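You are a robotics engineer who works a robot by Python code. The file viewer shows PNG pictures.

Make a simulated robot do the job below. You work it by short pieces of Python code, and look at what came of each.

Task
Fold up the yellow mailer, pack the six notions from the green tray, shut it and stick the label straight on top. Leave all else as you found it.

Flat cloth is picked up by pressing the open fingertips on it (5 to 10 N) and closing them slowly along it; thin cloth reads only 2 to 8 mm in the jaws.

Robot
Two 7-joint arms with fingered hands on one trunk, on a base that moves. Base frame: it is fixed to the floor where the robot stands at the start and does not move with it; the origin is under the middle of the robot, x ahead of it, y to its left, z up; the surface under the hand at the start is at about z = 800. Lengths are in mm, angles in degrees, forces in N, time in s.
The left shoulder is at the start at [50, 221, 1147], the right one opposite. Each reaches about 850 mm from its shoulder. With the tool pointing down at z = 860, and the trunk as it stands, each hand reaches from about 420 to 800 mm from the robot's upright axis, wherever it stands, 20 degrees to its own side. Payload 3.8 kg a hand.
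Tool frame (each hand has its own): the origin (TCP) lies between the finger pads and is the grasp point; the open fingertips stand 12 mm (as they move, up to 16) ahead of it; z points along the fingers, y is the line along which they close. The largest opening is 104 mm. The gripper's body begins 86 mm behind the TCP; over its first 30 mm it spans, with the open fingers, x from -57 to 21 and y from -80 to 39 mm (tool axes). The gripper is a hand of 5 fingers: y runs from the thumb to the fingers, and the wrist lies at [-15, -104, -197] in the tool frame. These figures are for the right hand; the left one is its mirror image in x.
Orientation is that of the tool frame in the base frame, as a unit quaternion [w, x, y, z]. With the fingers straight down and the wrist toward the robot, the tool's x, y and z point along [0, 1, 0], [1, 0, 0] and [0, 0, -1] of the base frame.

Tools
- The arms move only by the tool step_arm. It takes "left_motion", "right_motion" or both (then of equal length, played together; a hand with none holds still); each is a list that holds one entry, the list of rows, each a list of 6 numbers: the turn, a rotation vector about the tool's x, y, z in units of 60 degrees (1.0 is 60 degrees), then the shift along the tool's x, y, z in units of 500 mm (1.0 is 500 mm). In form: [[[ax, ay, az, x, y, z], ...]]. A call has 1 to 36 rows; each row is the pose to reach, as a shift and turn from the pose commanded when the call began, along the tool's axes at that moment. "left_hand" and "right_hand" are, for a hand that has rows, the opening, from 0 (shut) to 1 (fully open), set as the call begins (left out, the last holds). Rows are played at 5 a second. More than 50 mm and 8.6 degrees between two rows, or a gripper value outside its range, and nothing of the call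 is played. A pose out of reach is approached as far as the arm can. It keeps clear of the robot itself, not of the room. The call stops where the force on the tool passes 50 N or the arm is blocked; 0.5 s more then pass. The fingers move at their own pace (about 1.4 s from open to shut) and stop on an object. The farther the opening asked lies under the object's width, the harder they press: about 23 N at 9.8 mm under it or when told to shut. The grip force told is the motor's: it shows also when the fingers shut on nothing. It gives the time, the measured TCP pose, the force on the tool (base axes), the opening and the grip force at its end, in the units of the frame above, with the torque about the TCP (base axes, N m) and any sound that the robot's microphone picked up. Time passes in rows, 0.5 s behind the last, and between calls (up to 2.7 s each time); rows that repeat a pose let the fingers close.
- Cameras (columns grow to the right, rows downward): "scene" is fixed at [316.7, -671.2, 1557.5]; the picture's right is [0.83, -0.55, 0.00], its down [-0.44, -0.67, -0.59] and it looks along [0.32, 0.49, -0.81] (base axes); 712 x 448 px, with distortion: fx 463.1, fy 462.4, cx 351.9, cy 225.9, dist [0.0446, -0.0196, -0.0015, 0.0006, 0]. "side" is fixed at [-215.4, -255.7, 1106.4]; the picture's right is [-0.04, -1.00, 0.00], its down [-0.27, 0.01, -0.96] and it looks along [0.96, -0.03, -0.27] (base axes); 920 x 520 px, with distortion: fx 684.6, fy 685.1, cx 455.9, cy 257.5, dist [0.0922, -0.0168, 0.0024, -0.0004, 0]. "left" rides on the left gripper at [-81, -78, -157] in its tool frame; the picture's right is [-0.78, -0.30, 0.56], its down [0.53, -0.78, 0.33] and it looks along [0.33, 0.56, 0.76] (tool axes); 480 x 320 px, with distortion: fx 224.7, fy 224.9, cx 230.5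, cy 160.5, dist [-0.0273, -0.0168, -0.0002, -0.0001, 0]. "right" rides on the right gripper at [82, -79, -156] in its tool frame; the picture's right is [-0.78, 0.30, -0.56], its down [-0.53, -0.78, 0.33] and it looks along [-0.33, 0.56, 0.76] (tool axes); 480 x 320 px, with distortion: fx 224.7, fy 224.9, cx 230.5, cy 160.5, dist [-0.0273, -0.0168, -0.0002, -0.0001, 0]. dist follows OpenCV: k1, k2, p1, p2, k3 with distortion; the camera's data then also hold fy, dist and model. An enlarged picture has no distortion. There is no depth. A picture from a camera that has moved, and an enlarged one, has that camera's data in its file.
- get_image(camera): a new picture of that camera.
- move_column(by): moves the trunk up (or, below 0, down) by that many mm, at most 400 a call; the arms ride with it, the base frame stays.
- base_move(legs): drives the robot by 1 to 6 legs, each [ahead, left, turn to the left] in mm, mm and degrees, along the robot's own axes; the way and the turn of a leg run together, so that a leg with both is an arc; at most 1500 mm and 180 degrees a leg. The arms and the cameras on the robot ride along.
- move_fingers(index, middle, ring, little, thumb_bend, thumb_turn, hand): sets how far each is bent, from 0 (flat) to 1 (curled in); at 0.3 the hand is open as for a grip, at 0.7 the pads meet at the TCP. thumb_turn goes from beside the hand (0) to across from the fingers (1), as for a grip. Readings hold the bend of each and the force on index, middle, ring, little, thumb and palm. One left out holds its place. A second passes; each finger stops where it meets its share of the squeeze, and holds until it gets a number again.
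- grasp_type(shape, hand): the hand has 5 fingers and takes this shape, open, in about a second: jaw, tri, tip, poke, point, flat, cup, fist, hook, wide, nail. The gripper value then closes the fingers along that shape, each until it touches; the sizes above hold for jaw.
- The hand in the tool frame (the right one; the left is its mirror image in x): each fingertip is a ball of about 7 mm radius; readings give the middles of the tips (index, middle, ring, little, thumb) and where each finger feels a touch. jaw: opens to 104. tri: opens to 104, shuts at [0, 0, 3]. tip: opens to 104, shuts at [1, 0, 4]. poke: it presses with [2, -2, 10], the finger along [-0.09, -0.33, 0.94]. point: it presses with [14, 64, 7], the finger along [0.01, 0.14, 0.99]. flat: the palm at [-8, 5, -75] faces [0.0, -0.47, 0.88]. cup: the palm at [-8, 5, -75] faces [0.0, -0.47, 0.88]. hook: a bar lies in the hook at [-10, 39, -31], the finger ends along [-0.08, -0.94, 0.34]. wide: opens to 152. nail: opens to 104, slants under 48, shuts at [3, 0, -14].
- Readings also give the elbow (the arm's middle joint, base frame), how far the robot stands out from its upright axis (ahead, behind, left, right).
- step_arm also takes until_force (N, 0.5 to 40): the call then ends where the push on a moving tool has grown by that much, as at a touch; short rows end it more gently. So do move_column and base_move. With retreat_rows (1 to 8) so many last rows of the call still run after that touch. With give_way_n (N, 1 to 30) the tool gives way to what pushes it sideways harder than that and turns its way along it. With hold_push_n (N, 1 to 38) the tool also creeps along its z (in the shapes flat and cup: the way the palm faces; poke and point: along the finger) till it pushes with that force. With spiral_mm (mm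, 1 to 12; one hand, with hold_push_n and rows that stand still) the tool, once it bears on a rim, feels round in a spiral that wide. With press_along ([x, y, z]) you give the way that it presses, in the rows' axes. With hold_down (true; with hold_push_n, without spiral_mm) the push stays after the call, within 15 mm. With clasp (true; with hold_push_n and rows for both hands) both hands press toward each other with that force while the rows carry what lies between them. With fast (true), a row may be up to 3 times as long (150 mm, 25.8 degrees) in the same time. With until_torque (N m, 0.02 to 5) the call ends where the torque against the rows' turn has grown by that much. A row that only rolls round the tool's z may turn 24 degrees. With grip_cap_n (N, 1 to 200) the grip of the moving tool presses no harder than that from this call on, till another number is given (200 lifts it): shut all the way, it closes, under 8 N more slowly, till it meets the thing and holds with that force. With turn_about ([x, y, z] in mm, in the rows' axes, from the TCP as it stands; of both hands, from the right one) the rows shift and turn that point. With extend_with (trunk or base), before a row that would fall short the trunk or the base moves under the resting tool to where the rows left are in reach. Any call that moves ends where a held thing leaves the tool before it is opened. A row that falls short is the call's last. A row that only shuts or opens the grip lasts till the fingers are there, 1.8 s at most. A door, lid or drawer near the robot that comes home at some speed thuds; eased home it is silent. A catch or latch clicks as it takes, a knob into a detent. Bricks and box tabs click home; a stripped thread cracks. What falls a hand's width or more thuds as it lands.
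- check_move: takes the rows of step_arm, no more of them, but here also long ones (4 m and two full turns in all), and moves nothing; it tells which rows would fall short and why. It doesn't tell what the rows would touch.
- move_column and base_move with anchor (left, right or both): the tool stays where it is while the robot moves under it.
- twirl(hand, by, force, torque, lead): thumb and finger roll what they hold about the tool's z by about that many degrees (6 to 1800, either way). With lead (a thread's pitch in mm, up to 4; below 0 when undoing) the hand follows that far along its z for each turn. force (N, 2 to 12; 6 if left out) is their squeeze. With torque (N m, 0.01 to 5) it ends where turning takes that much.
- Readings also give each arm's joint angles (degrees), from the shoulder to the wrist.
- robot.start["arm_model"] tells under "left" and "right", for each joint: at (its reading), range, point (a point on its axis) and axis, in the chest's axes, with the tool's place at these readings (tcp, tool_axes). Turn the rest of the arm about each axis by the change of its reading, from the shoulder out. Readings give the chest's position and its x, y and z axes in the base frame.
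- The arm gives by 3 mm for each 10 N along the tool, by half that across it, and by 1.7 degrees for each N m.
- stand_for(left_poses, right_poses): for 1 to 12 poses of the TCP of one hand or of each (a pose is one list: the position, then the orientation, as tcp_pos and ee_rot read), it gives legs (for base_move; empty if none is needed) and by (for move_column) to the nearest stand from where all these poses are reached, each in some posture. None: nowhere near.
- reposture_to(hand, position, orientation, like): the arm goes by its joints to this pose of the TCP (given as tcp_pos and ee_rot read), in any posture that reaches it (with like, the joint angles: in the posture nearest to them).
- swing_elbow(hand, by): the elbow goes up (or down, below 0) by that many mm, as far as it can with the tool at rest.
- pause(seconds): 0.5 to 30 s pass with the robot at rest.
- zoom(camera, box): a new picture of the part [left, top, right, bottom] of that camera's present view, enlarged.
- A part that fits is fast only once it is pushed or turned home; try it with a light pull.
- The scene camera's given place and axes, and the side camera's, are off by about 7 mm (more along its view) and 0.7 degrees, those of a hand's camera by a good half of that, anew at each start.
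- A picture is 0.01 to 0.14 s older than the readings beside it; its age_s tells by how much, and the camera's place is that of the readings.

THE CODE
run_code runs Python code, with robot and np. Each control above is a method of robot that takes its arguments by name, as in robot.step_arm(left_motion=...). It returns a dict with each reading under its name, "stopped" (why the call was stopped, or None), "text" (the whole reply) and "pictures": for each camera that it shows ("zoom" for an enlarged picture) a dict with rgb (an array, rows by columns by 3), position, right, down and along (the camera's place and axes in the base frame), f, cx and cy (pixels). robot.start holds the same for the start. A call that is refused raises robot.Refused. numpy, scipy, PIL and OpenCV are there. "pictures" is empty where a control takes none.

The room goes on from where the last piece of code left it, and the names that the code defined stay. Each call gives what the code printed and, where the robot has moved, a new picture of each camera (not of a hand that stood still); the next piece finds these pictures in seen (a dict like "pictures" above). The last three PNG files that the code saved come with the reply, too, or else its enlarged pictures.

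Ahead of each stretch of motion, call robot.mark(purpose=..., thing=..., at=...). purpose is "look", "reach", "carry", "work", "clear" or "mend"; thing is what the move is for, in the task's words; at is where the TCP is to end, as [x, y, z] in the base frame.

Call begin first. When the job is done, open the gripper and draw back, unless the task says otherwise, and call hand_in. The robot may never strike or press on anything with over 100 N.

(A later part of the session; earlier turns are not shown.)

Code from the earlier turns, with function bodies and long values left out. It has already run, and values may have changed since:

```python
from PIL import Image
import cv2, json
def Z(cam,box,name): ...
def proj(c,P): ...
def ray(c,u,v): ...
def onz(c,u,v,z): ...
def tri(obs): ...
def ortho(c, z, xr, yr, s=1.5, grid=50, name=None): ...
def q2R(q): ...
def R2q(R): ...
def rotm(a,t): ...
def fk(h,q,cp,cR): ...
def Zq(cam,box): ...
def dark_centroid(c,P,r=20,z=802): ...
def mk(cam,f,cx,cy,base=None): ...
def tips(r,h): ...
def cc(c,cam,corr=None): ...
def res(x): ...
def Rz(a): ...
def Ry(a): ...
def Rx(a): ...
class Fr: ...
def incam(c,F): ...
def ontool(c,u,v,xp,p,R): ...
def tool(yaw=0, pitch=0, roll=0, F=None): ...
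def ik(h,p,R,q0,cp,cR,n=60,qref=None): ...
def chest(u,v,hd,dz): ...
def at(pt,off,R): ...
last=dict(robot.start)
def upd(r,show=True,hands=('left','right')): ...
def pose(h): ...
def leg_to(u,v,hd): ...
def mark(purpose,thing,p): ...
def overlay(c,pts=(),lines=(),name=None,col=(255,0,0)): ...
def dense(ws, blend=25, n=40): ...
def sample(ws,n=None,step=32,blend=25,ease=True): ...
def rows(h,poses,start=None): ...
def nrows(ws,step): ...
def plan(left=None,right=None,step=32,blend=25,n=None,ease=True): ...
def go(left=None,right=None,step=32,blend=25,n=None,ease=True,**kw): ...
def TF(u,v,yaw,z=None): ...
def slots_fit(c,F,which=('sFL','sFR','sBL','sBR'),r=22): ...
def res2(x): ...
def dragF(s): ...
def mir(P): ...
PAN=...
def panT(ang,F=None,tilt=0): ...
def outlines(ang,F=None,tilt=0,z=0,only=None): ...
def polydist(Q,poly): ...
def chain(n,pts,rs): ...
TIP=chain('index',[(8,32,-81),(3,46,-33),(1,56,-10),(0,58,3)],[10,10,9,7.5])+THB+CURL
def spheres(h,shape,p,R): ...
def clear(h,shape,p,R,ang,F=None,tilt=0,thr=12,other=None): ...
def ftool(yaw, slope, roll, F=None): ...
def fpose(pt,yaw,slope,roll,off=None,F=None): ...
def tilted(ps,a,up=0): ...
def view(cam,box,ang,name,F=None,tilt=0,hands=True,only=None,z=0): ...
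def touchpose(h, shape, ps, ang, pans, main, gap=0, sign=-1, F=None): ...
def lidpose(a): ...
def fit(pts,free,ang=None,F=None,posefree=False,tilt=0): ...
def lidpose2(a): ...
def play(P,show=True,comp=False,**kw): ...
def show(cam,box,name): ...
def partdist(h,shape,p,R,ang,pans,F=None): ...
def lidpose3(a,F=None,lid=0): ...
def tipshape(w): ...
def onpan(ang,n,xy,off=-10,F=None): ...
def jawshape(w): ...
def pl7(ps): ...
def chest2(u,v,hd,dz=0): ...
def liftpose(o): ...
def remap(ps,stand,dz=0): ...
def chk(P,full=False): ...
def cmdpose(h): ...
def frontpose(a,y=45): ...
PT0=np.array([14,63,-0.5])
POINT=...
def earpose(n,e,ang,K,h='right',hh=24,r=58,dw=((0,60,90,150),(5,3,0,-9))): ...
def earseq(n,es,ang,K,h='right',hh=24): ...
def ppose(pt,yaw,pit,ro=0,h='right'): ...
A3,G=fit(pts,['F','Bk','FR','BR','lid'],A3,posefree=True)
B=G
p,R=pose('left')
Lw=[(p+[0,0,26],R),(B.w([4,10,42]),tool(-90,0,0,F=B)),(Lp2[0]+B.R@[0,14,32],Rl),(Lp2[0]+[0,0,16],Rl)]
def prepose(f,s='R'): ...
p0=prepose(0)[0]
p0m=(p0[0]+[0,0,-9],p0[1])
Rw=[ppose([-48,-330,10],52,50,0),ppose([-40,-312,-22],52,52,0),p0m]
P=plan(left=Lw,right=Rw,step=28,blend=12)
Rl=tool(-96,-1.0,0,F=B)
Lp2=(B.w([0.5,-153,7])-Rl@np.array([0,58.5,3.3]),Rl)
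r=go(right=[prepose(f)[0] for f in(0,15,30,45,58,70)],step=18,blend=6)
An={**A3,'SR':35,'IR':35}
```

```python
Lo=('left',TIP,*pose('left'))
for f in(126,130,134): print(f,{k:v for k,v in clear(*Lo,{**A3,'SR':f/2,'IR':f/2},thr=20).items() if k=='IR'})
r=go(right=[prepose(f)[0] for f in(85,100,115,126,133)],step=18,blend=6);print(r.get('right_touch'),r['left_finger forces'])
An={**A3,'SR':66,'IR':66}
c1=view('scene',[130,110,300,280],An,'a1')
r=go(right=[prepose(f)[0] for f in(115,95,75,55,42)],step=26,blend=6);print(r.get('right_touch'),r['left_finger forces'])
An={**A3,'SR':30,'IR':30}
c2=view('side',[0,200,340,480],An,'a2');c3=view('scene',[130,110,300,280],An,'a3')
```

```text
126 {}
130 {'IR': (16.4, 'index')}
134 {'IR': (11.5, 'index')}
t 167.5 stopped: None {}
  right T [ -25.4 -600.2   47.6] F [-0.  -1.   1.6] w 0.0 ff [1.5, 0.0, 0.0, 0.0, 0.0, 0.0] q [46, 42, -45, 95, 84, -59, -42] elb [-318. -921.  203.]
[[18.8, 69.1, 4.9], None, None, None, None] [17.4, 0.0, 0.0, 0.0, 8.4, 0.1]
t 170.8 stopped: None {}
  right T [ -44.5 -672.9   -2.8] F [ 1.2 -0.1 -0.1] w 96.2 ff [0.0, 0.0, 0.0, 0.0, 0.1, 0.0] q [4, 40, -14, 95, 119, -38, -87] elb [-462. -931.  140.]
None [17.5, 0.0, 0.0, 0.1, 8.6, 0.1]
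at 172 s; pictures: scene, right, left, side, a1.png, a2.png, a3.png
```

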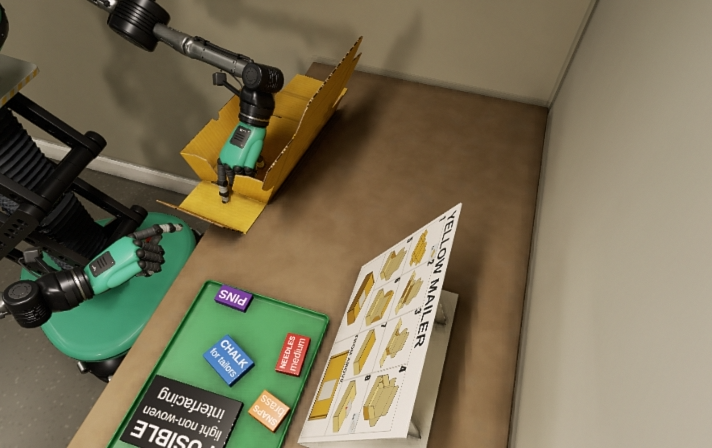

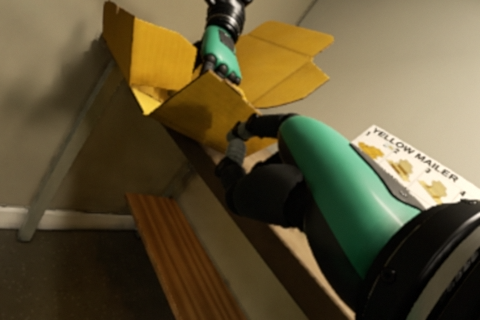

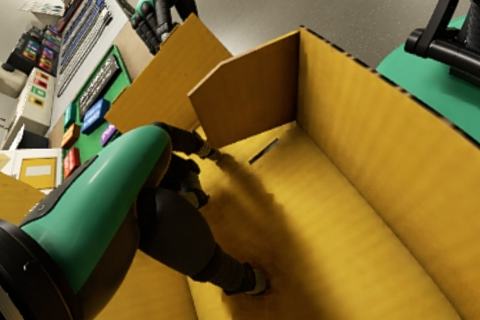

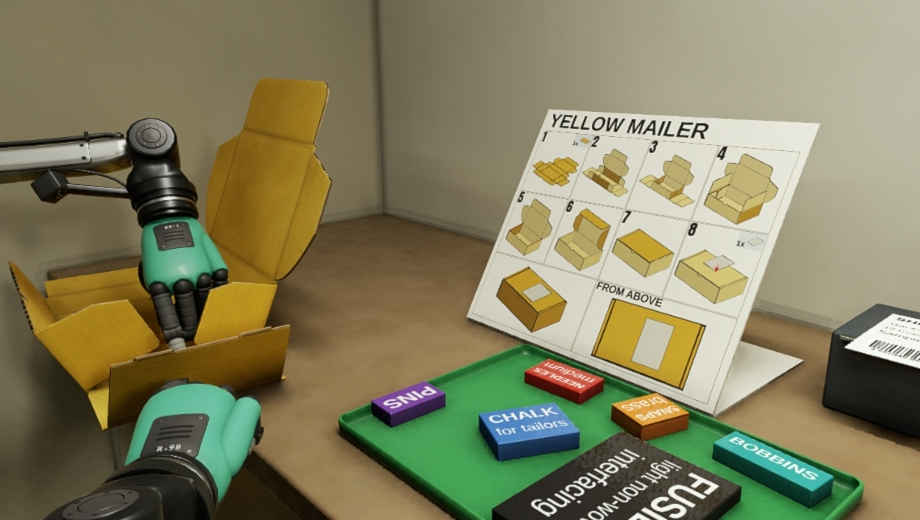

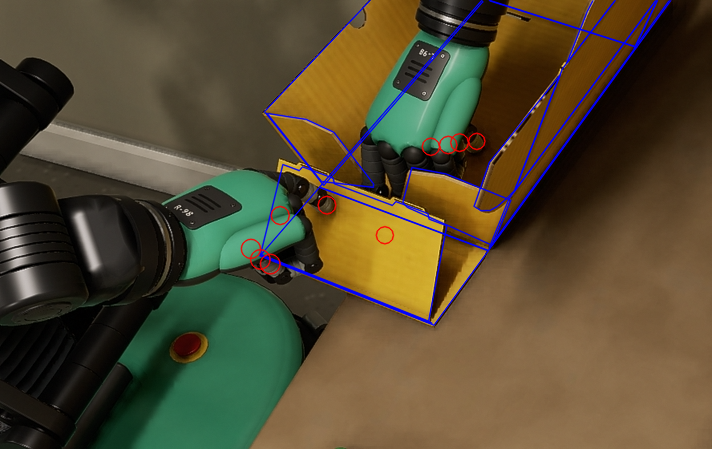

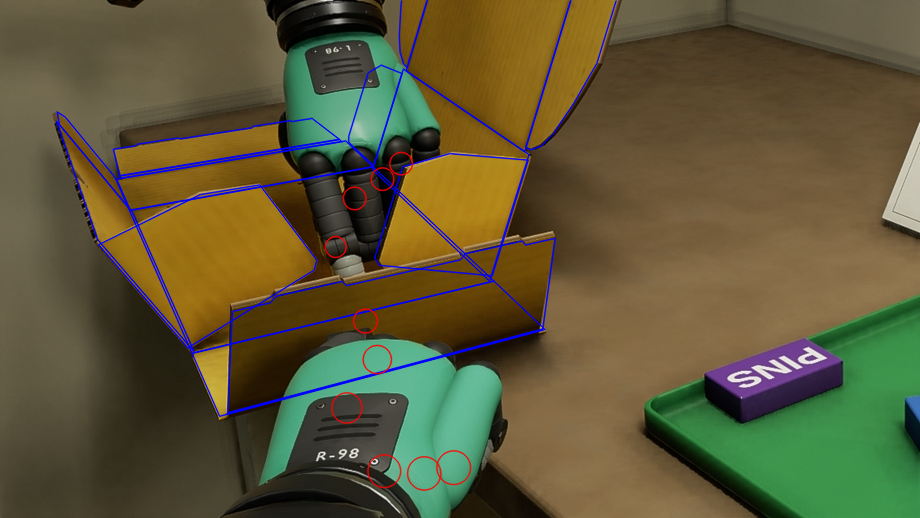

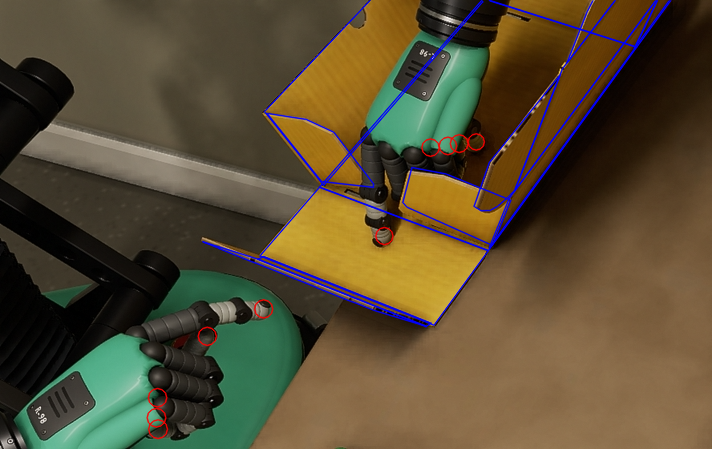

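```python
A4={**A3,'SR':31,'IR':31}
Rl=tool(-93,0.2,0,F=B);Lp3=(B.w([14,2,7])-Rl@np.array([0,58.5,3.3]),Rl)
print(clear('left',TIP,*Lp3,{**A4,'OR':103},thr=25))
def outpose(o,s='R',ang=None):
    sg=-1 if s=='R' else 1;h='right' if s=='R' else 'left'
    yaw,pit,d=[np.interp(o,[0,35,105],k) for k in([52,60,78],[50,42,16],[196,196,193])]
    R=tool(-sg*yaw,pit,0,F=B);an={**(ang or A4),'O'+s:o}
    return touchpose(h,POINT,(onpan(an,'O'+s,(-40,sg*d))-R@(PT0*[-sg,1,1]),R),an,['O'+s,'S'+s],'O'+s),an
for o in(0,20,45,70,90,102):
    ps,an=outpose(o);print(o,B.l(ps[0]+ps[1]@PT0).round(0),clear('right',POINT,*ps,an,other=('left',TIP,*Lp3),thr=12))
p,R=pose('left')
Lw=[(p+B.R@[0,4,30],R),(p+B.R@[0,40,36],R),(Lp3[0]+[0,0,30],Rl),(Lp3[0]+[0,0,14],Rl)]
o0=outpose(0)[0];o0m=(o0[0]+[0,0,-8],o0[1])
Rw=[ppose([-38,-250,-18],54,48,0),o0m]
P=plan(left=Lw,right=Rw,step=28,blend=12)
for i,(l,r_) in enumerate(zip(P['left'],P['right'])):
    print(i,clear('left',TIP,*l,A4,thr=6),clear('right',POINT,*r_,A4,thr=6),end=';')
_=chk(P);_=chk({'right':P['right']+[outpose(f)[0] for f in(0,20,45,70,102)]})
```

```text
{'base': (-0.2, 'index'), 'OL': (4.5, 'thumb'), 'TABLE': (2.8, 'index')}
0 [ -40. -196.  -20.] {'OR': (0.5, 'index'), 'SR': (0.0, 'index'), 'IR': (0.2, 'index')}
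20 [ -40. -196.   10.] {'OR': (0.1, 'index'), 'SR': (0.0, 'index'), 'IR': (2.0, 'index')}
45 [ -40. -182.   39.] {'OR': (-0.0, 'index'), 'SR': (1.1, 'index'), 'IR': (5.7, 'index')}
70 [ -40. -160.   57.] {'OR': (0.0, 'index'), 'SR': (5.0, 'index'), 'IR': (11.2, 'index')}
90 [ -40. -138.   63.] {'FR': (-3.6, 'index'), 'OR': (-0.0, 'index'), 'SR': (7.5, 'index')}
102 [ -40. -124.   63.] {'FR': (-8.3, 'index'), 'OR': (-0.0, 'index'), 'SR': (8.7, 'index')}
0 {'base': (4.8, 'thumb'), 'BR': (-3.6, 'curl'), 'OR': (4.4, 'index')} {};1 {'BR': (4.6, 'curl')} {};2 {} {};3 {} {};4 {} {};5 {} {};6 {} {};7 {} {};8 {} {};every row is in reach
every row is in reach
at 174 s; pictures: scene, side
```

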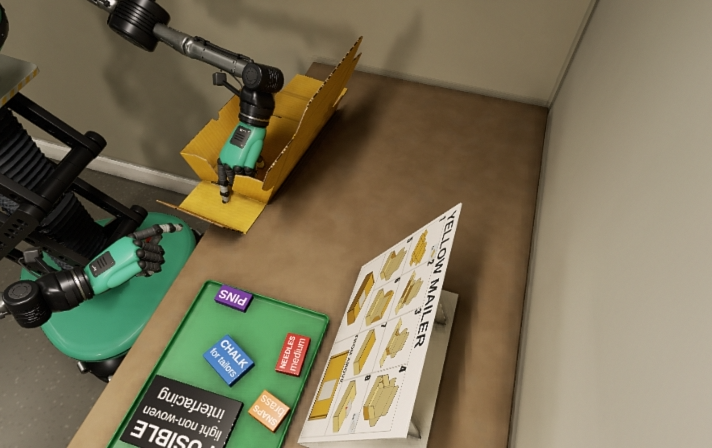

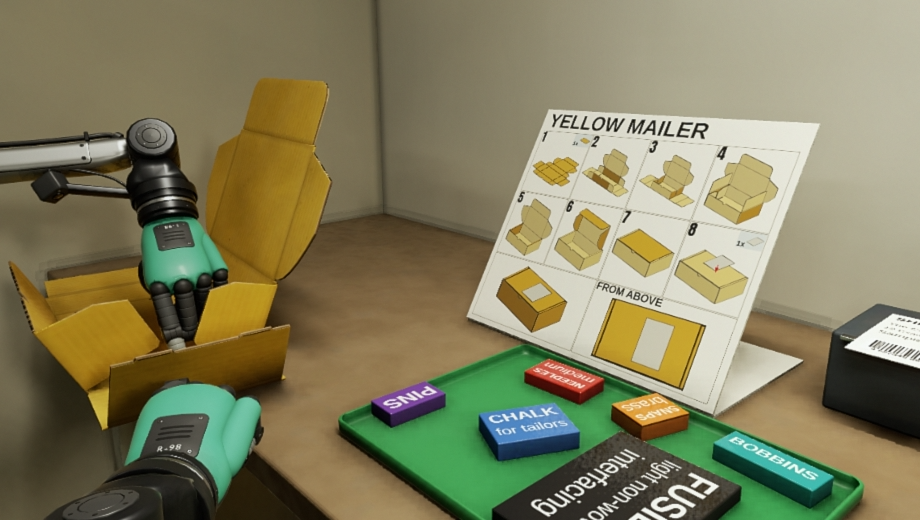

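```python
mark('reach','yellow mailer base',Lp3[0])
r=play(P,comp=True)
r=play({'left':sample([pose('left'),Lp3],n=3)+[Lp3]*3},hold_push_n=24,hold_down=True);print(r.get('left_touch'),B.l(tips(last,'left'))[[0,4]].round(0))
mark('work','yellow mailer right side wall',outpose(96)[0][0])
r=go(right=[outpose(f)[0] for f in(0,15,30,45,60,75,86,96)],step=18,blend=6);print(r.get('right_touch'),r['left_finger forces'])
An={**A4,'OR':95,'FR':95,'BR':95}
c1=view('side',[0,200,340,480],An,'a1');c2=view('left',[120,0,400,200],An,'a2');c3=view('scene',[150,90,320,250],An,'a3')
```

```text
t 177.0 stopped: None {}
  left T [  42.9 -303.4   29.7] F [ 0.5 -0.7 -0.4] w 103.9 ff [0.0, 0.0, 0.1, 0.1, 0.0, 0.1] q [68, 16, -31, 33, 70, -96, -98] elb [-249. -228.  258.]
  right T [ -61.7 -593.7  -74.1] F [-0.5 -0.3 -0.3] w 96.2 ff [0.0, 0.0, 0.0, 0.0, 0.0, 0.0] q [-3, 16, -12, 88, 122, -34, -113] elb [-506. -826.   88.]
t 178.7 stopped: None {}
  left T [  45.1 -306.1    9.8] F [-4.7  2.3 23.5] w 98.6 ff [11.5, 0.0, 0.0, 0.1, 11.8, 0.0] q [74, 12, -31, 17, 69, -92, -107] elb [-239. -249.  280.]
[[-1.1, 58.6, 6.9], None, None, None, [-0.7, -62.0, 5.4]] [[ 14.   2.   5.]
 [ 20. 122.   6.]]
t 182.3 stopped: None {}
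  right T [ -39.7 -550.9   43.2] F [ 0.5 -2.9 -0.7] w 0.0 ff [2.9, 0.0, 0.1, 0.1, 0.0, 0.0] q [44, 44, -52, 100, 84, -42, -36] elb [-328. -930.  199.]
[[19.0, 68.1, 6.0], None, None, None, None] [12.1, 0.1, 0.1, 0.1, 12.8, 0.0]
at 183 s; pictures: scene, right, left, side, a1.png, a2.png, a3.png
```

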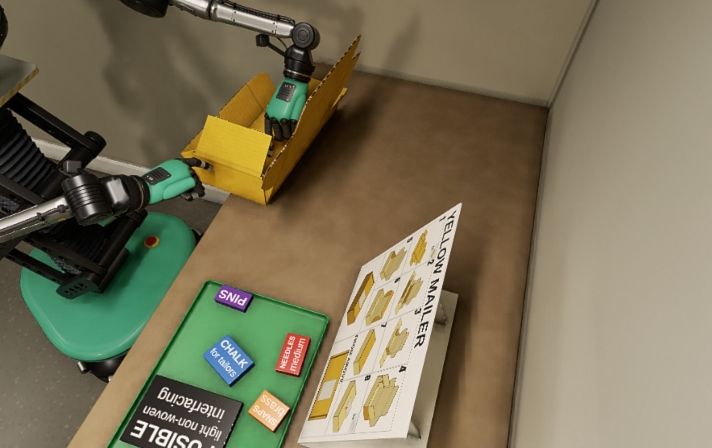

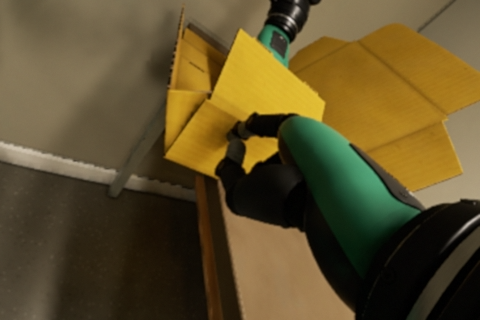

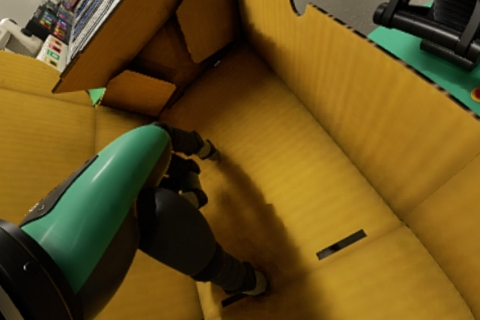

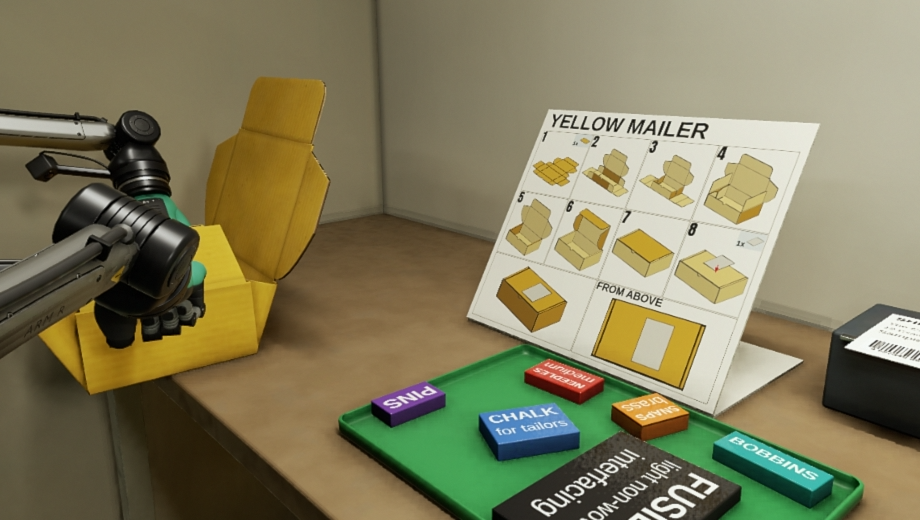

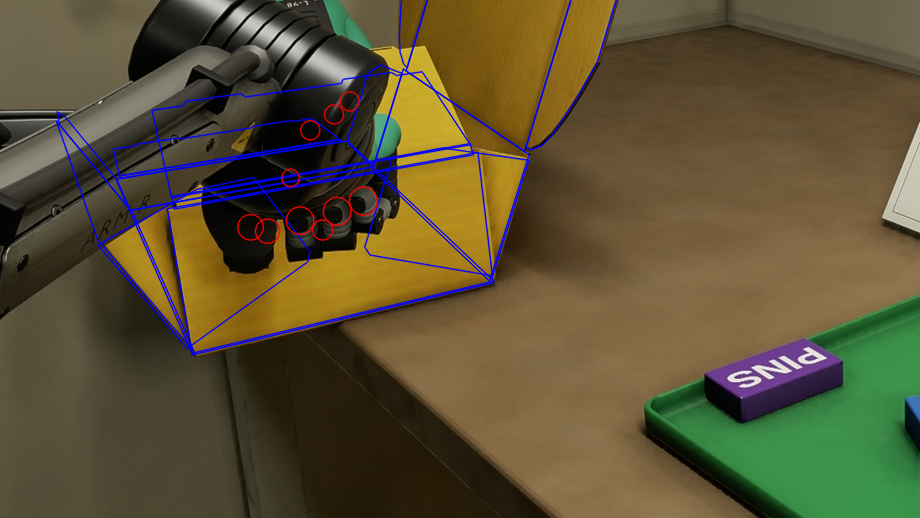

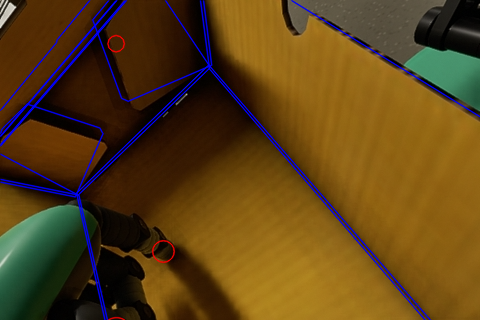

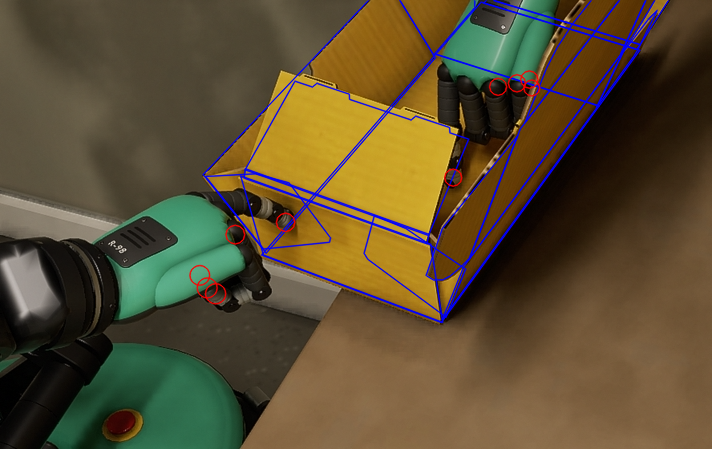

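```python
def jpose(th,ft,s='R',bx=-10):
    # thumb and fingertip centres in (|y|,z) of the box; returns pose and opening
    sg=-1 if s=='R' else 1
    th=np.array(th,float);ft=np.array(ft,float);d=ft-th;pit=np.degrees(np.arctan2(d[1],-d[0]));R=tool(-sg*90,pit,0,F=B);m=(th+ft)/2
    return (B.w([bx,sg*m[0],m[1]])-R@np.array([0,0,3.]),R),np.linalg.norm(d)-14,pit
def jaw_at(ft,pit,w,s='R',bx=-10):
    ft=np.array(ft,float);th=ft+(w+14)*np.array([np.cos(np.radians(pit)),-np.sin(np.radians(pit))]);return jpose(th,ft,s,bx)[0]
A5={**A4,'F':70,'Bk':72,'FR':88,'BR':88}
Lo=('left',TIP,*pose('left'))
S1=[((178,116),36,52,60),((150,122),40,65,60),((118,121),44,78,62),((90,112),44,86,70),((80,92),31,86,93),((77,72),17,86,112)]
for ft,pit,o,f in S1:
    ps=jaw_at(ft,pit,58);an={**A5,'OR':o,'SR':f/2,'IR':f/2};th=B.l(ps[0]+ps[1]@[0,-36,2.5]).round(0)
    print(ft,th,partdist('right',jawshape(58),*ps,an,['IR','SR']),partdist('right',jawshape(58),*ps,an,['OR'])['thumb'],{k:v for k,v in clear('right',jawshape(58),*ps,an,other=Lo).items() if k[0] not in 'IOS'})
for th,ft,o,f in(((141,48),(91,46),87,146),((138.5,32),(113,28),90,180)):
    ps,w,pit=jpose(th,ft);an={**A5,'OR':o,'SR':f/2,'IR':f/2};print(w,pit,partdist('right',jawshape(w),*ps,an,['IR','SR']),partdist('right',jawshape(w),*ps,an,['OR'])['thumb'])
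pre=jaw_at((222,104),34,58)
an={**A4,'OR':50}
print(clear('right',jawshape(104),*pre,an,thr=25),clear('right',POINT,*pre,an,thr=25))
W=[outpose(f)[0] for f in(80,60,42)]+[ppose([-30,-222,60],75,36,0),pre]
P=plan(right=W,step=28,blend=12)
for i,ps in enumerate(P['right']): print(i,clear('right',POINT,*ps,an,thr=6),end=';')
_=chk({'right':P['right']+[jaw_at(ft,pit,58) for ft,pit,o,f in S1]+[jpose((138.5,32),(113,28))[0]]})
```

```text
(178, 116) [ -10. -237.   74.] {'index': 8.1, 'thumb': 48.8, 'middle': 7.7, 'ring': 10.5, 'little': 24.6, 'palm': 85.6, 'flange': 145.4, 'cam': 194.7} 51.5 {}
(150, 122) [ -10. -205.   76.] {'index': 6.6, 'thumb': 33.9, 'middle': 6.2, 'ring': 9.8, 'little': 25.4, 'palm': 91.1, 'flange': 135.5, 'cam': 182.4} 34.3 {}
(118, 121) [ -10. -170.   71.] {'index': 3.9, 'thumb': 15.8, 'middle': 3.4, 'ring': 7.5, 'little': 23.3, 'palm': 86.7, 'flange': 117.6, 'cam': 164.5} 15.6 {}
(90, 112) [ -10. -142.   62.] {'index': 0.1, 'thumb': 6.2, 'middle': -0.4, 'ring': 3.7, 'little': 18.3, 'palm': 73.2, 'flange': 98.7, 'cam': 145.3} -0.8 {'FR': (9.5, 'thumb')}
(80, 92) [ -10. -142.   55.] {'index': -0.8, 'thumb': 6.5, 'middle': -1.2, 'ring': 2.8, 'little': 16.0, 'palm': 63.5, 'flange': 90.2, 'cam': 137.2} -0.5 {'FR': (7.8, 'thumb')}
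(77, 72) [ -10. -146.   51.] {'index': -2.5, 'thumb': 6.4, 'middle': -2.9, 'ring': 1.0, 'little': 13.4, 'palm': 56.8, 'flange': 84.2, 'cam': 131.7} 3.8 {'FR': (10.4, 'thumb')}
36.039984012787215 -2.2906100426385296 {'index': -1.3, 'thumb': -1.5, 'middle': -1.6, 'ring': 1.7, 'little': 10.1, 'palm': 49.8, 'flange': 76.5, 'cam': 124.3} -2.2
11.811818998280614 -8.914926957147866 {'index': -0.1, 'thumb': 2.9, 'middle': -0.2, 'ring': 1.5, 'little': 2.4, 'palm': 32.7, 'flange': 64.4, 'cam': 113.5} -0.1
{} {}
0 {'FR': (-7.0, 'index'), 'SR': (0.5, 'thumb'), 'IR': (-10.0, 'index')};1 {'FR': (1.0, 'index'), 'OR': (3.7, 'thumb'), 'SR': (-2.4, 'thumb'), 'IR': (-8.4, 'index')};2 {'OR': (3.9, 'thumb'), 'SR': (-0.3, 'thumb'), 'IR': (-8.8, 'index')};3 {'OR': (-6.6, 'index'), 'SR': (-8.8, 'index'), 'IR': (-7.7, 'index')};4 {'OR': (0.2, 'index'), 'SR': (2.2, 'index')};5 {};6 {};7 {};8 {};9 {};10 {};11 {};every row is in reach
at 185 s; pictures: scene, right, side
```

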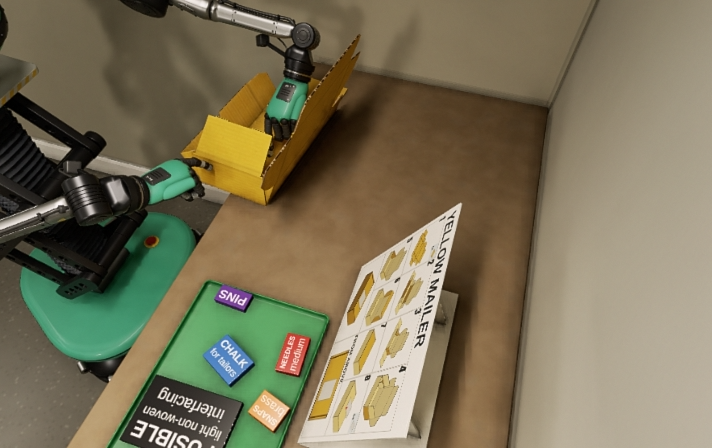

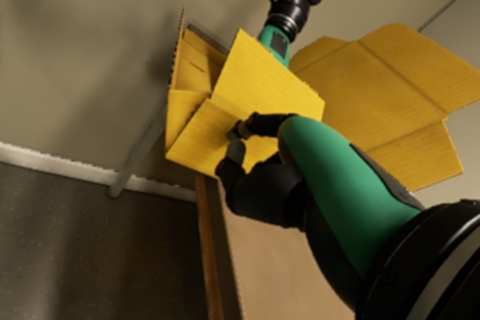

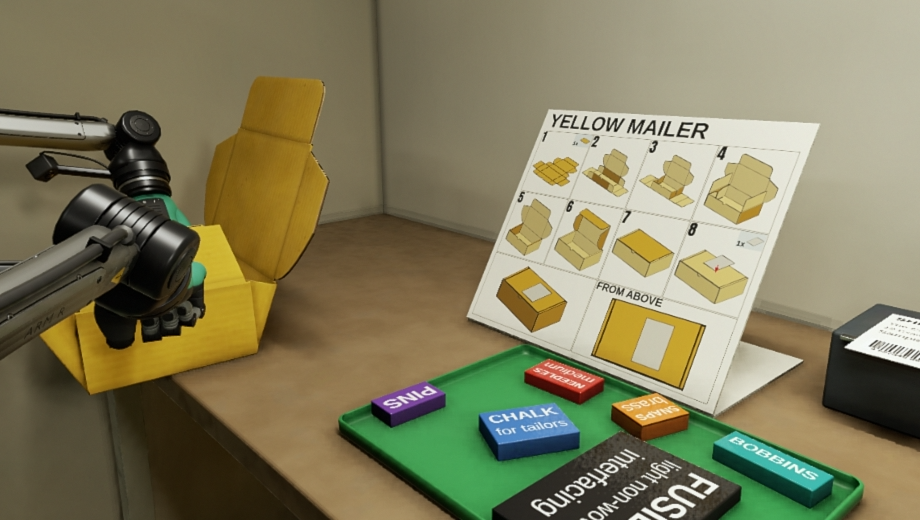

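```python
mark('reach','yellow mailer right inner wall',jaw_at((178,116),36,58)[0])
r=play(P)
r=upd(robot.grasp_type(shape='jaw',hand='right'),hands=['right']);print(r['right_fingertips'])
An={**A4,'OR':48}
c2=view('left',[120,0,400,200],An,'a2');c3=view('scene',[130,90,320,270],An,'a3');c1=view('right',[60,0,380,220],An,'a1')
```

```text
t 188.6 stopped: None {}
  right T [ -19.  -613.    91.7] F [0.2 0.2 0.8] w 96.2 ff [0.1, 0.1, 0.0, 0.1, 0.0, 0.0] q [40, 42, -35, 85, 117, -62, -75] elb [-332. -925.  190.]
t 189.6 stopped: None {}
  right T [ -19.3 -613.1   92.1] F [0.2 0.4 0.1] w 96.3 ff [0.1, 0.0, 0.0, 0.0, 0.0, 0.1] q [40, 42, -35, 84, 117, -63, -75] elb [-333. -922.  194.]
[[5.9, 58.8, 3.5], [-11.0, 54.6, 5.3], [-26.7, 54.5, 2.8], [-44.1, 44.1, -13.9], [0.6, -55.1, 3.0]]
at 191 s; pictures: scene, right, side, a2.png, a3.png, a1.png
```

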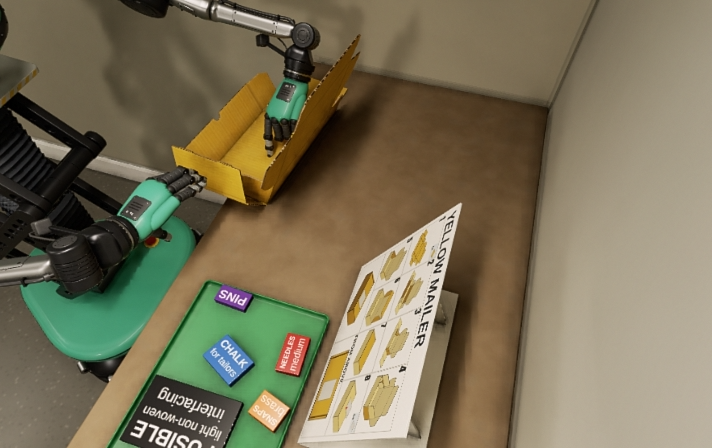

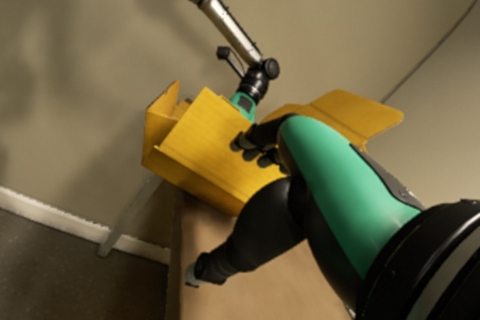

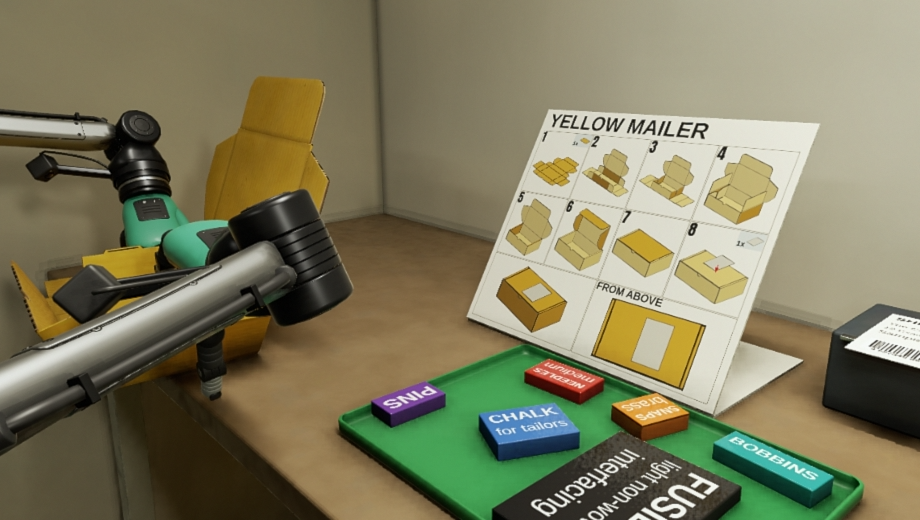

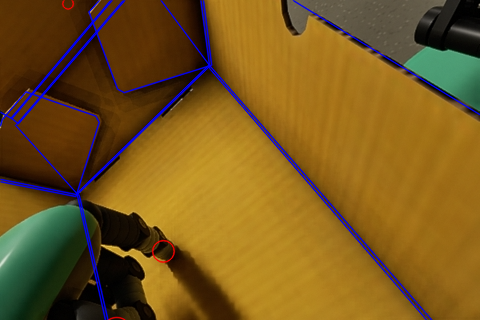

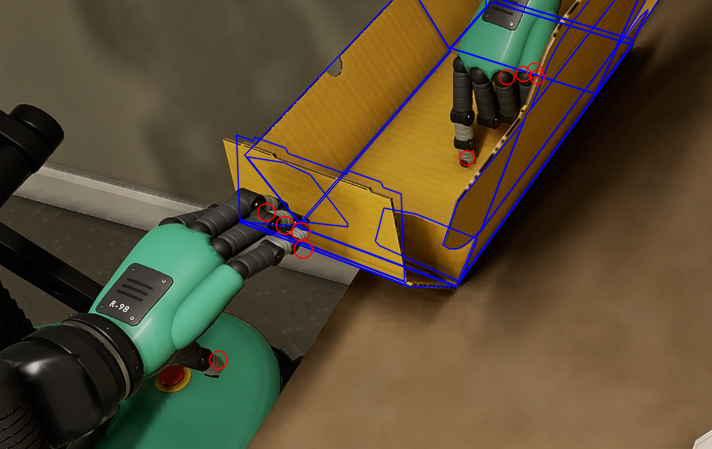

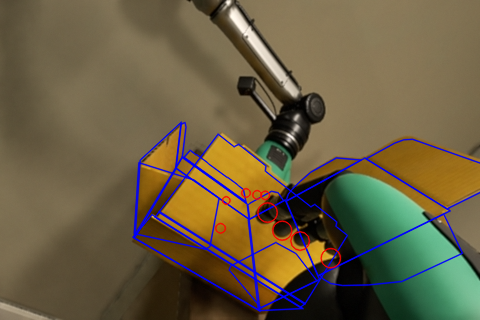

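```python
W=[jaw_at(ft,pit,58) for ft,pit in(((192,110),35),((155,119),40),((120,120),44),((91,111),43),((81,91),30))]
mark('work','yellow mailer right inner wall',W[-1][0])
r=go(right=W,step=17,blend=8,right_hand=0.56);print(r.get('right_touch'),r['right_fingertips'],B.l(tips(last,'right')).round(0))
An={**A4,'OR':86,'SR':47,'IR':47,'F':75,'Bk':75,'FR':90,'BR':90}
c2=view('left',[120,0,400,200],An,'a2');c3=view('scene',[150,90,320,250],An,'a3');c1=view('right',[60,0,380,220],An,'a1')
```

```text
t 194.4 stopped: None {}
  right T [  -2.6 -473.3   82.1] F [0.1 2.5 7.1] w 59.7 ff [0.1, 6.5, 0.0, 0.1, 0.1, 0.0] q [51, 26, -49, 78, 105, -52, -65] elb [-281. -847.  189.]
[None, [-8.9, 36.9, 12.0], None, None, None] [[6.7, 35.9, 3.9], [-12.2, 37.5, 3.7], [-27.9, 36.5, -1.2], [-42.9, 38.6, -12.1], [0.3, -36.8, 3.5]] [[ -17.  -79.   94.]
 [   1.  -78.   95.]
 [  17.  -81.   99.]
 [  32.  -85.  110.]
 [ -10. -142.   57.]]
at 195 s; pictures: scene, right, side, a2.png, a3.png, a1.png
```

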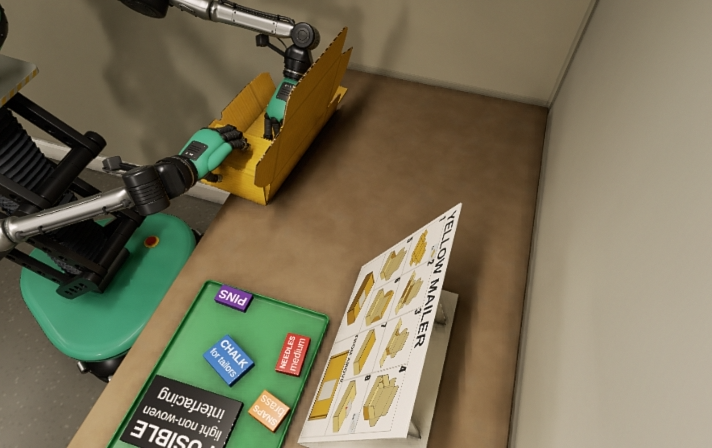

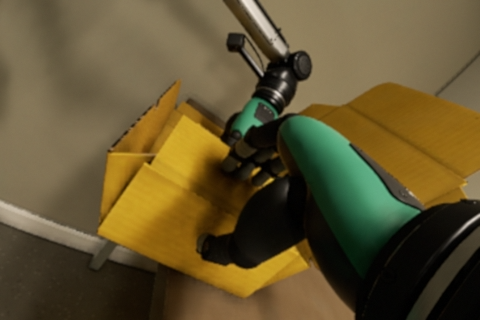

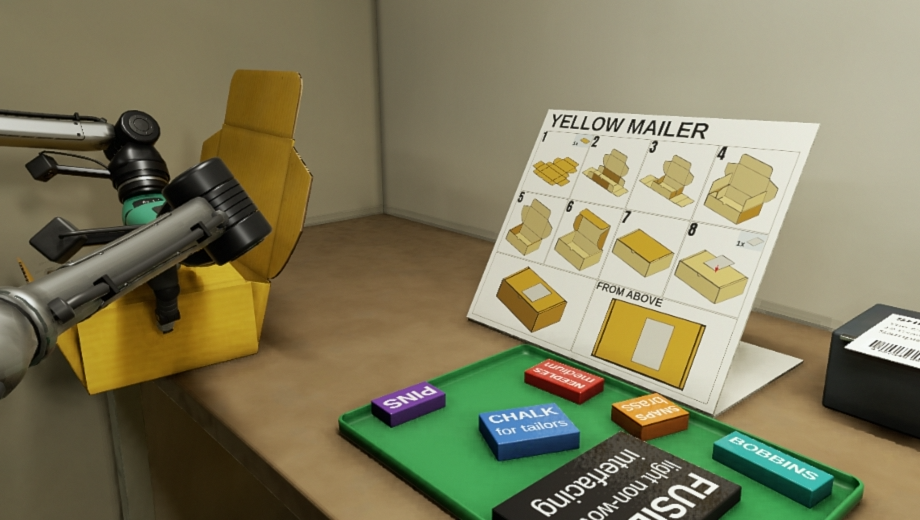

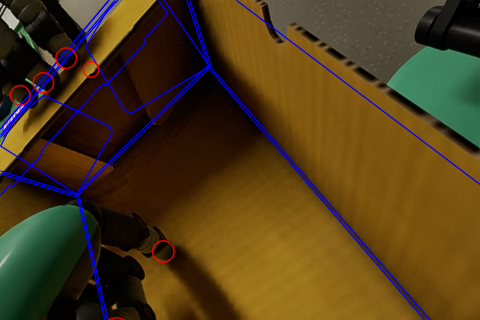

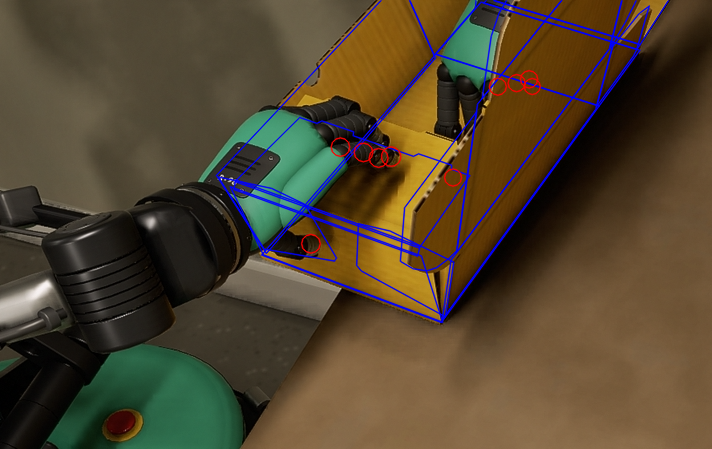

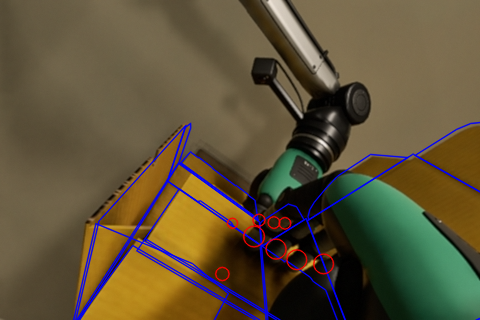

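```python
W=[jaw_at(ft,pit,58) for ft,pit in(((92,110),38),((108,121),43),((130,124),43))]
mark('mend','yellow mailer right inner wall',W[-1][0])
r=go(right=W,step=17,blend=8);print(r.get('right_touch'),B.l(tips(last,'right')).round(0))
An={**A4,'OR':68,'SR':32,'IR':32,'F':70,'Bk':73}
c2=view('left',[150,0,350,150],An,'a2');c3=view('scene',[150,90,320,250],An,'a3');c1=view('right',[60,0,380,220],An,'a1')
```

```text
t 198.0 stopped: None {}
  right T [  -4.6 -521.1  100.4] F [-0.6 -0.4  0.2] w 58.2 ff [0.3, 0.2, 0.1, 0.1, 0.0, 0.0] q [43, 30, -39, 80, 118, -56, -77] elb [-307. -872.  174.]
None [[ -14. -130.  119.]
 [   4. -129.  119.]
 [  21. -133.  123.]
 [  36. -139.  132.]
 [  -8. -185.   70.]]
at 199 s; pictures: scene, right, side, a2.png, a3.png, a1.png
```

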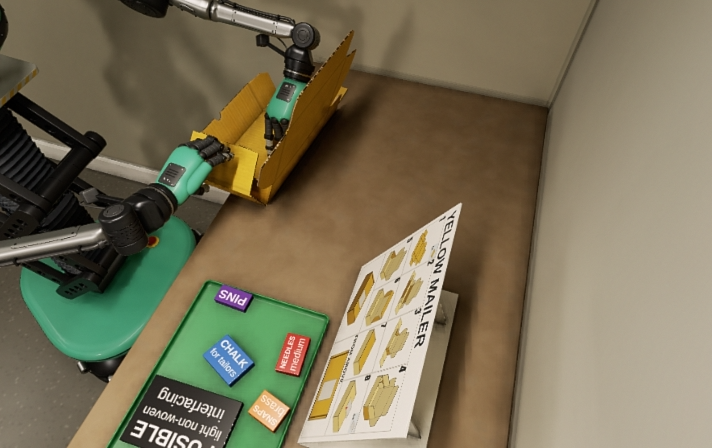

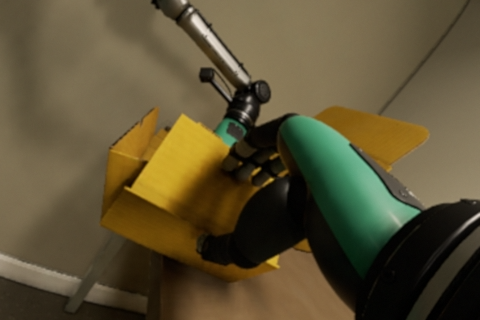

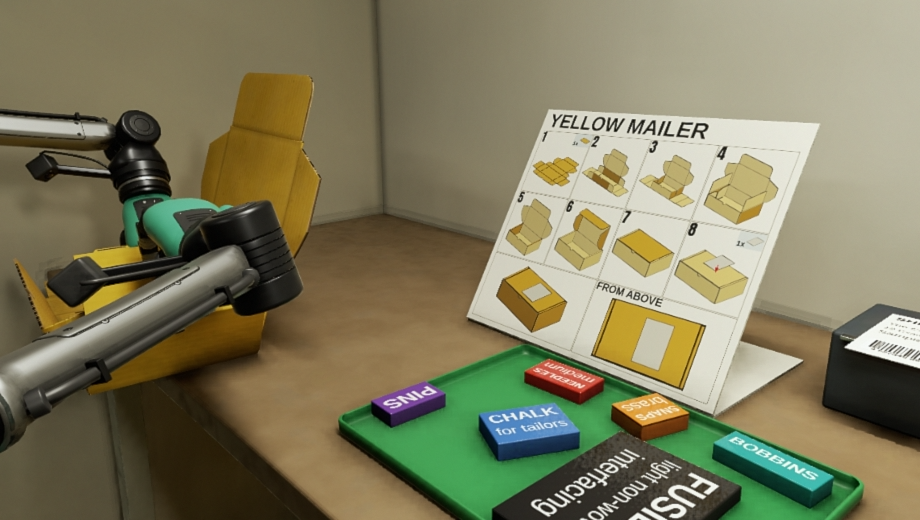

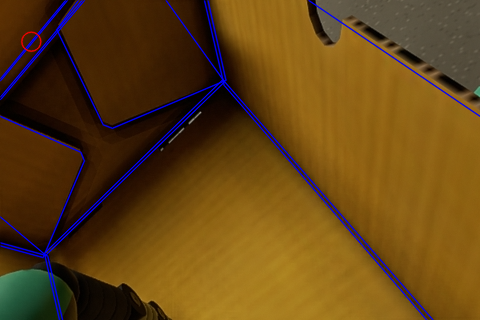

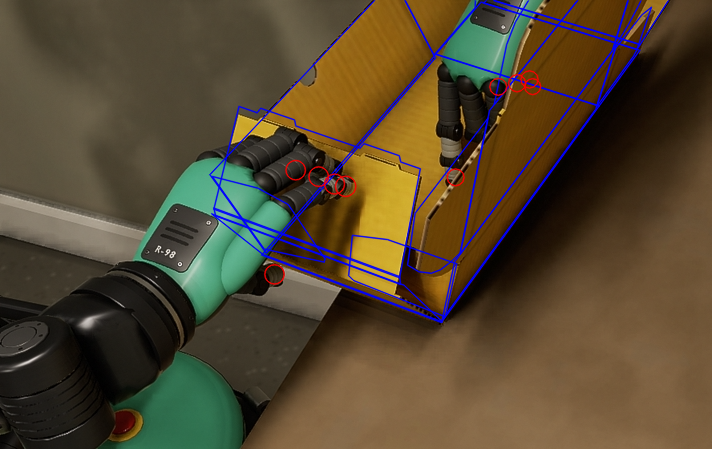

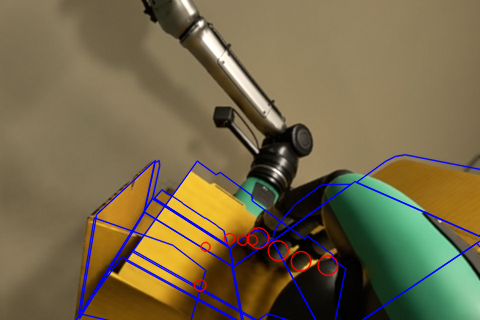

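```python
W=[jaw_at(ft,pit,58) for ft,pit in(((115,112),42),((101,101),38),((91,88),32),((87,78),27))]
print([B.l(p+R@[0,-36,3]).round(0) for p,R in W])
mark('work','yellow mailer right inner wall',W[-1][0])
r=go(right=W,step=13,blend=6);print(r.get('right_touch'),B.l(tips(last,'right')).round(0))
An={**A4,'OR':77,'SR':57,'IR':57,'F':80,'Bk':80}
c2=view('left',[150,0,350,150],An,'a2');c3=view('scene',[150,90,320,250],An,'a3');c1=view('right',[60,60,330,300],An,'a1')
```

```text
[array([ -10., -169.,   64.]), array([ -10., -158.,   57.]), array([ -10., -152.,   50.]), array([ -10., -151.,   45.])]
t 201.6 stopped: None {}
  right T [  -1.5 -478.6   72.7] F [ 0.4  4.4 12.7] w 61.1 ff [2.0, 10.0, 0.0, 0.1, 0.0, 0.0] q [52, 27, -50, 78, 103, -53, -63] elb [-278. -849.  192.]
[[8.4, 35.6, 9.7], [-9.8, 39.3, 12.2], None, None, None] [[ -16.  -84.   83.]
 [   2.  -80.   84.]
 [  19.  -85.   88.]
 [  34.  -89.   99.]
 [  -9. -148.   49.]]
at 203 s; pictures: scene, right, side, a2.png, a3.png, a1.png
```

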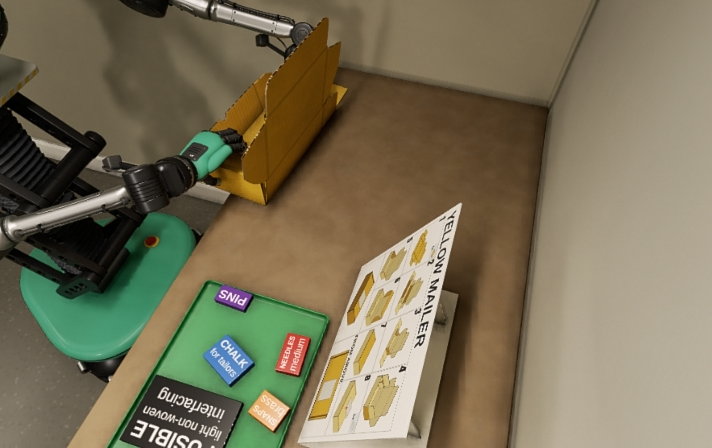

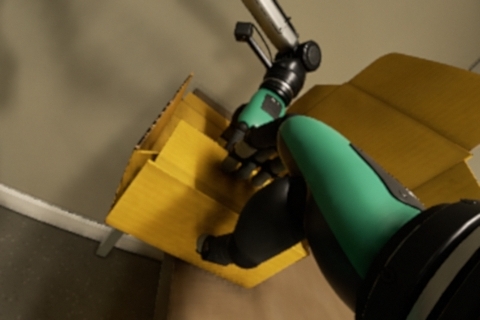

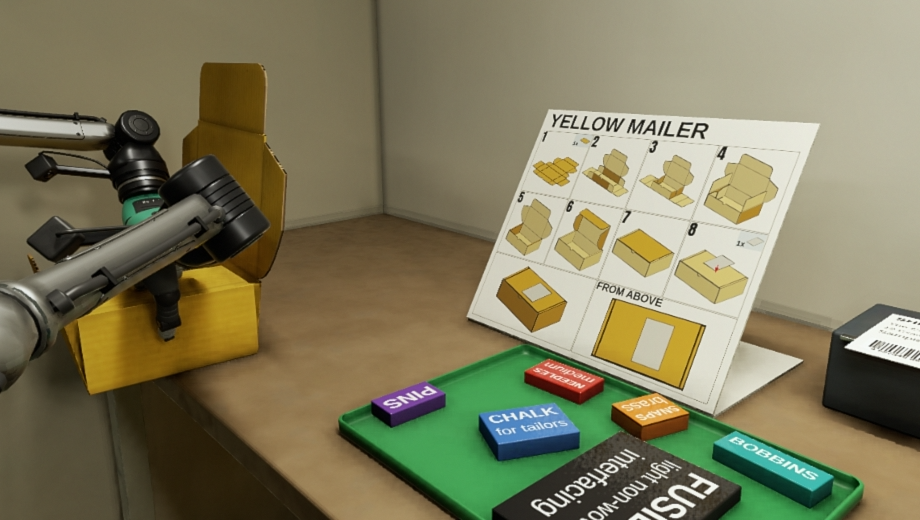

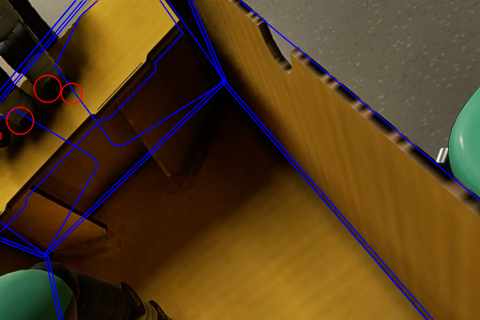

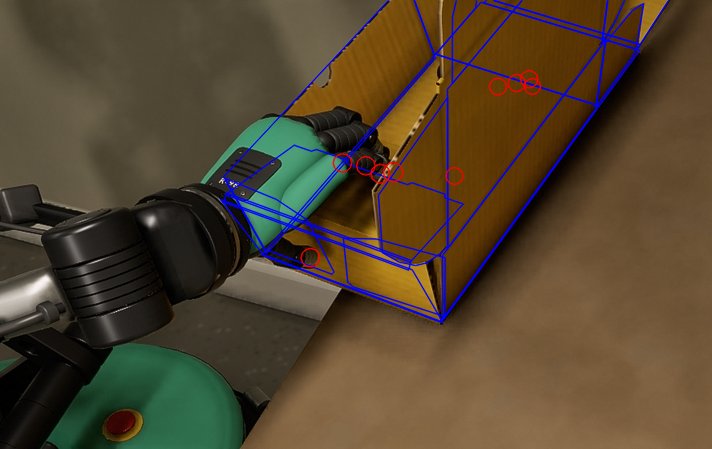

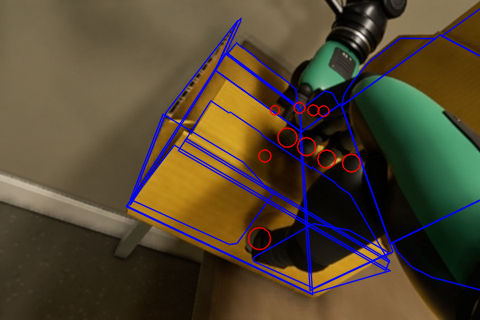

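```python
def earpts(n,an):
    R,o=panT(an)[n];poly=np.array(PAN[n][3],float);Q=[]
    for a,b in zip(poly,np.roll(poly,-1,0)):
        for t in np.linspace(0,1,14): 
            for z in(0,-3): Q.append([*(a+(b-a)*t),z])
    return np.array(Q)@R.T+o
def eargap(n,an,s='R'):
    Q=earpts(n,an);TT=panT(an);out=1e9
    for m in('O'+s,'S'+s,'I'+s):
        q=(Q-TT[m][1])@TT[m][0];poly=np.array(PAN[m][3],np.float32)
        ins=np.array([cv2.pointPolygonTest(poly,(float(a),float(b)),False)>0 for a,b,_ in q])&(q[:,2]>-25)
        if ins.any(): out=min(out,q[ins,2].min())
    return out
for w in(66,72,76,80):
  for O in(80,84,88):
    row=[]
    for f in(55,65,75):
        an={'F':w,'OR':O,'SR':f/2,'IR':f/2};e=70
        while eargap('FR',{**an,'FR':e})<0 and e<130:e+=1
        row.append(e)
    print(w,O,row,end=' | ')
  print()
c2=show('left',[150,0,350,150],'a2')
im=np.array(Image.open('a2.png')).astype(float);Image.fromarray(np.clip(255*(im/255)**0.55,0,255).astype(np.uint8)).resize((960,640),Image.BICUBIC).save('a2.png')
```

```text
66 80 [86, 86, 86] | 66 84 [87, 87, 90] | 66 88 [92, 94, 98] | 
72 80 [87, 87, 87] | 72 84 [88, 88, 88] | 72 88 [89, 90, 91] | 
76 80 [87, 87, 87] | 76 84 [88, 88, 88] | 76 88 [90, 90, 90] | 
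80 80 [88, 88, 88] | 80 84 [89, 89, 89] | 80 88 [90, 90, 90] |
at 205 s; pictures: a2.png
```

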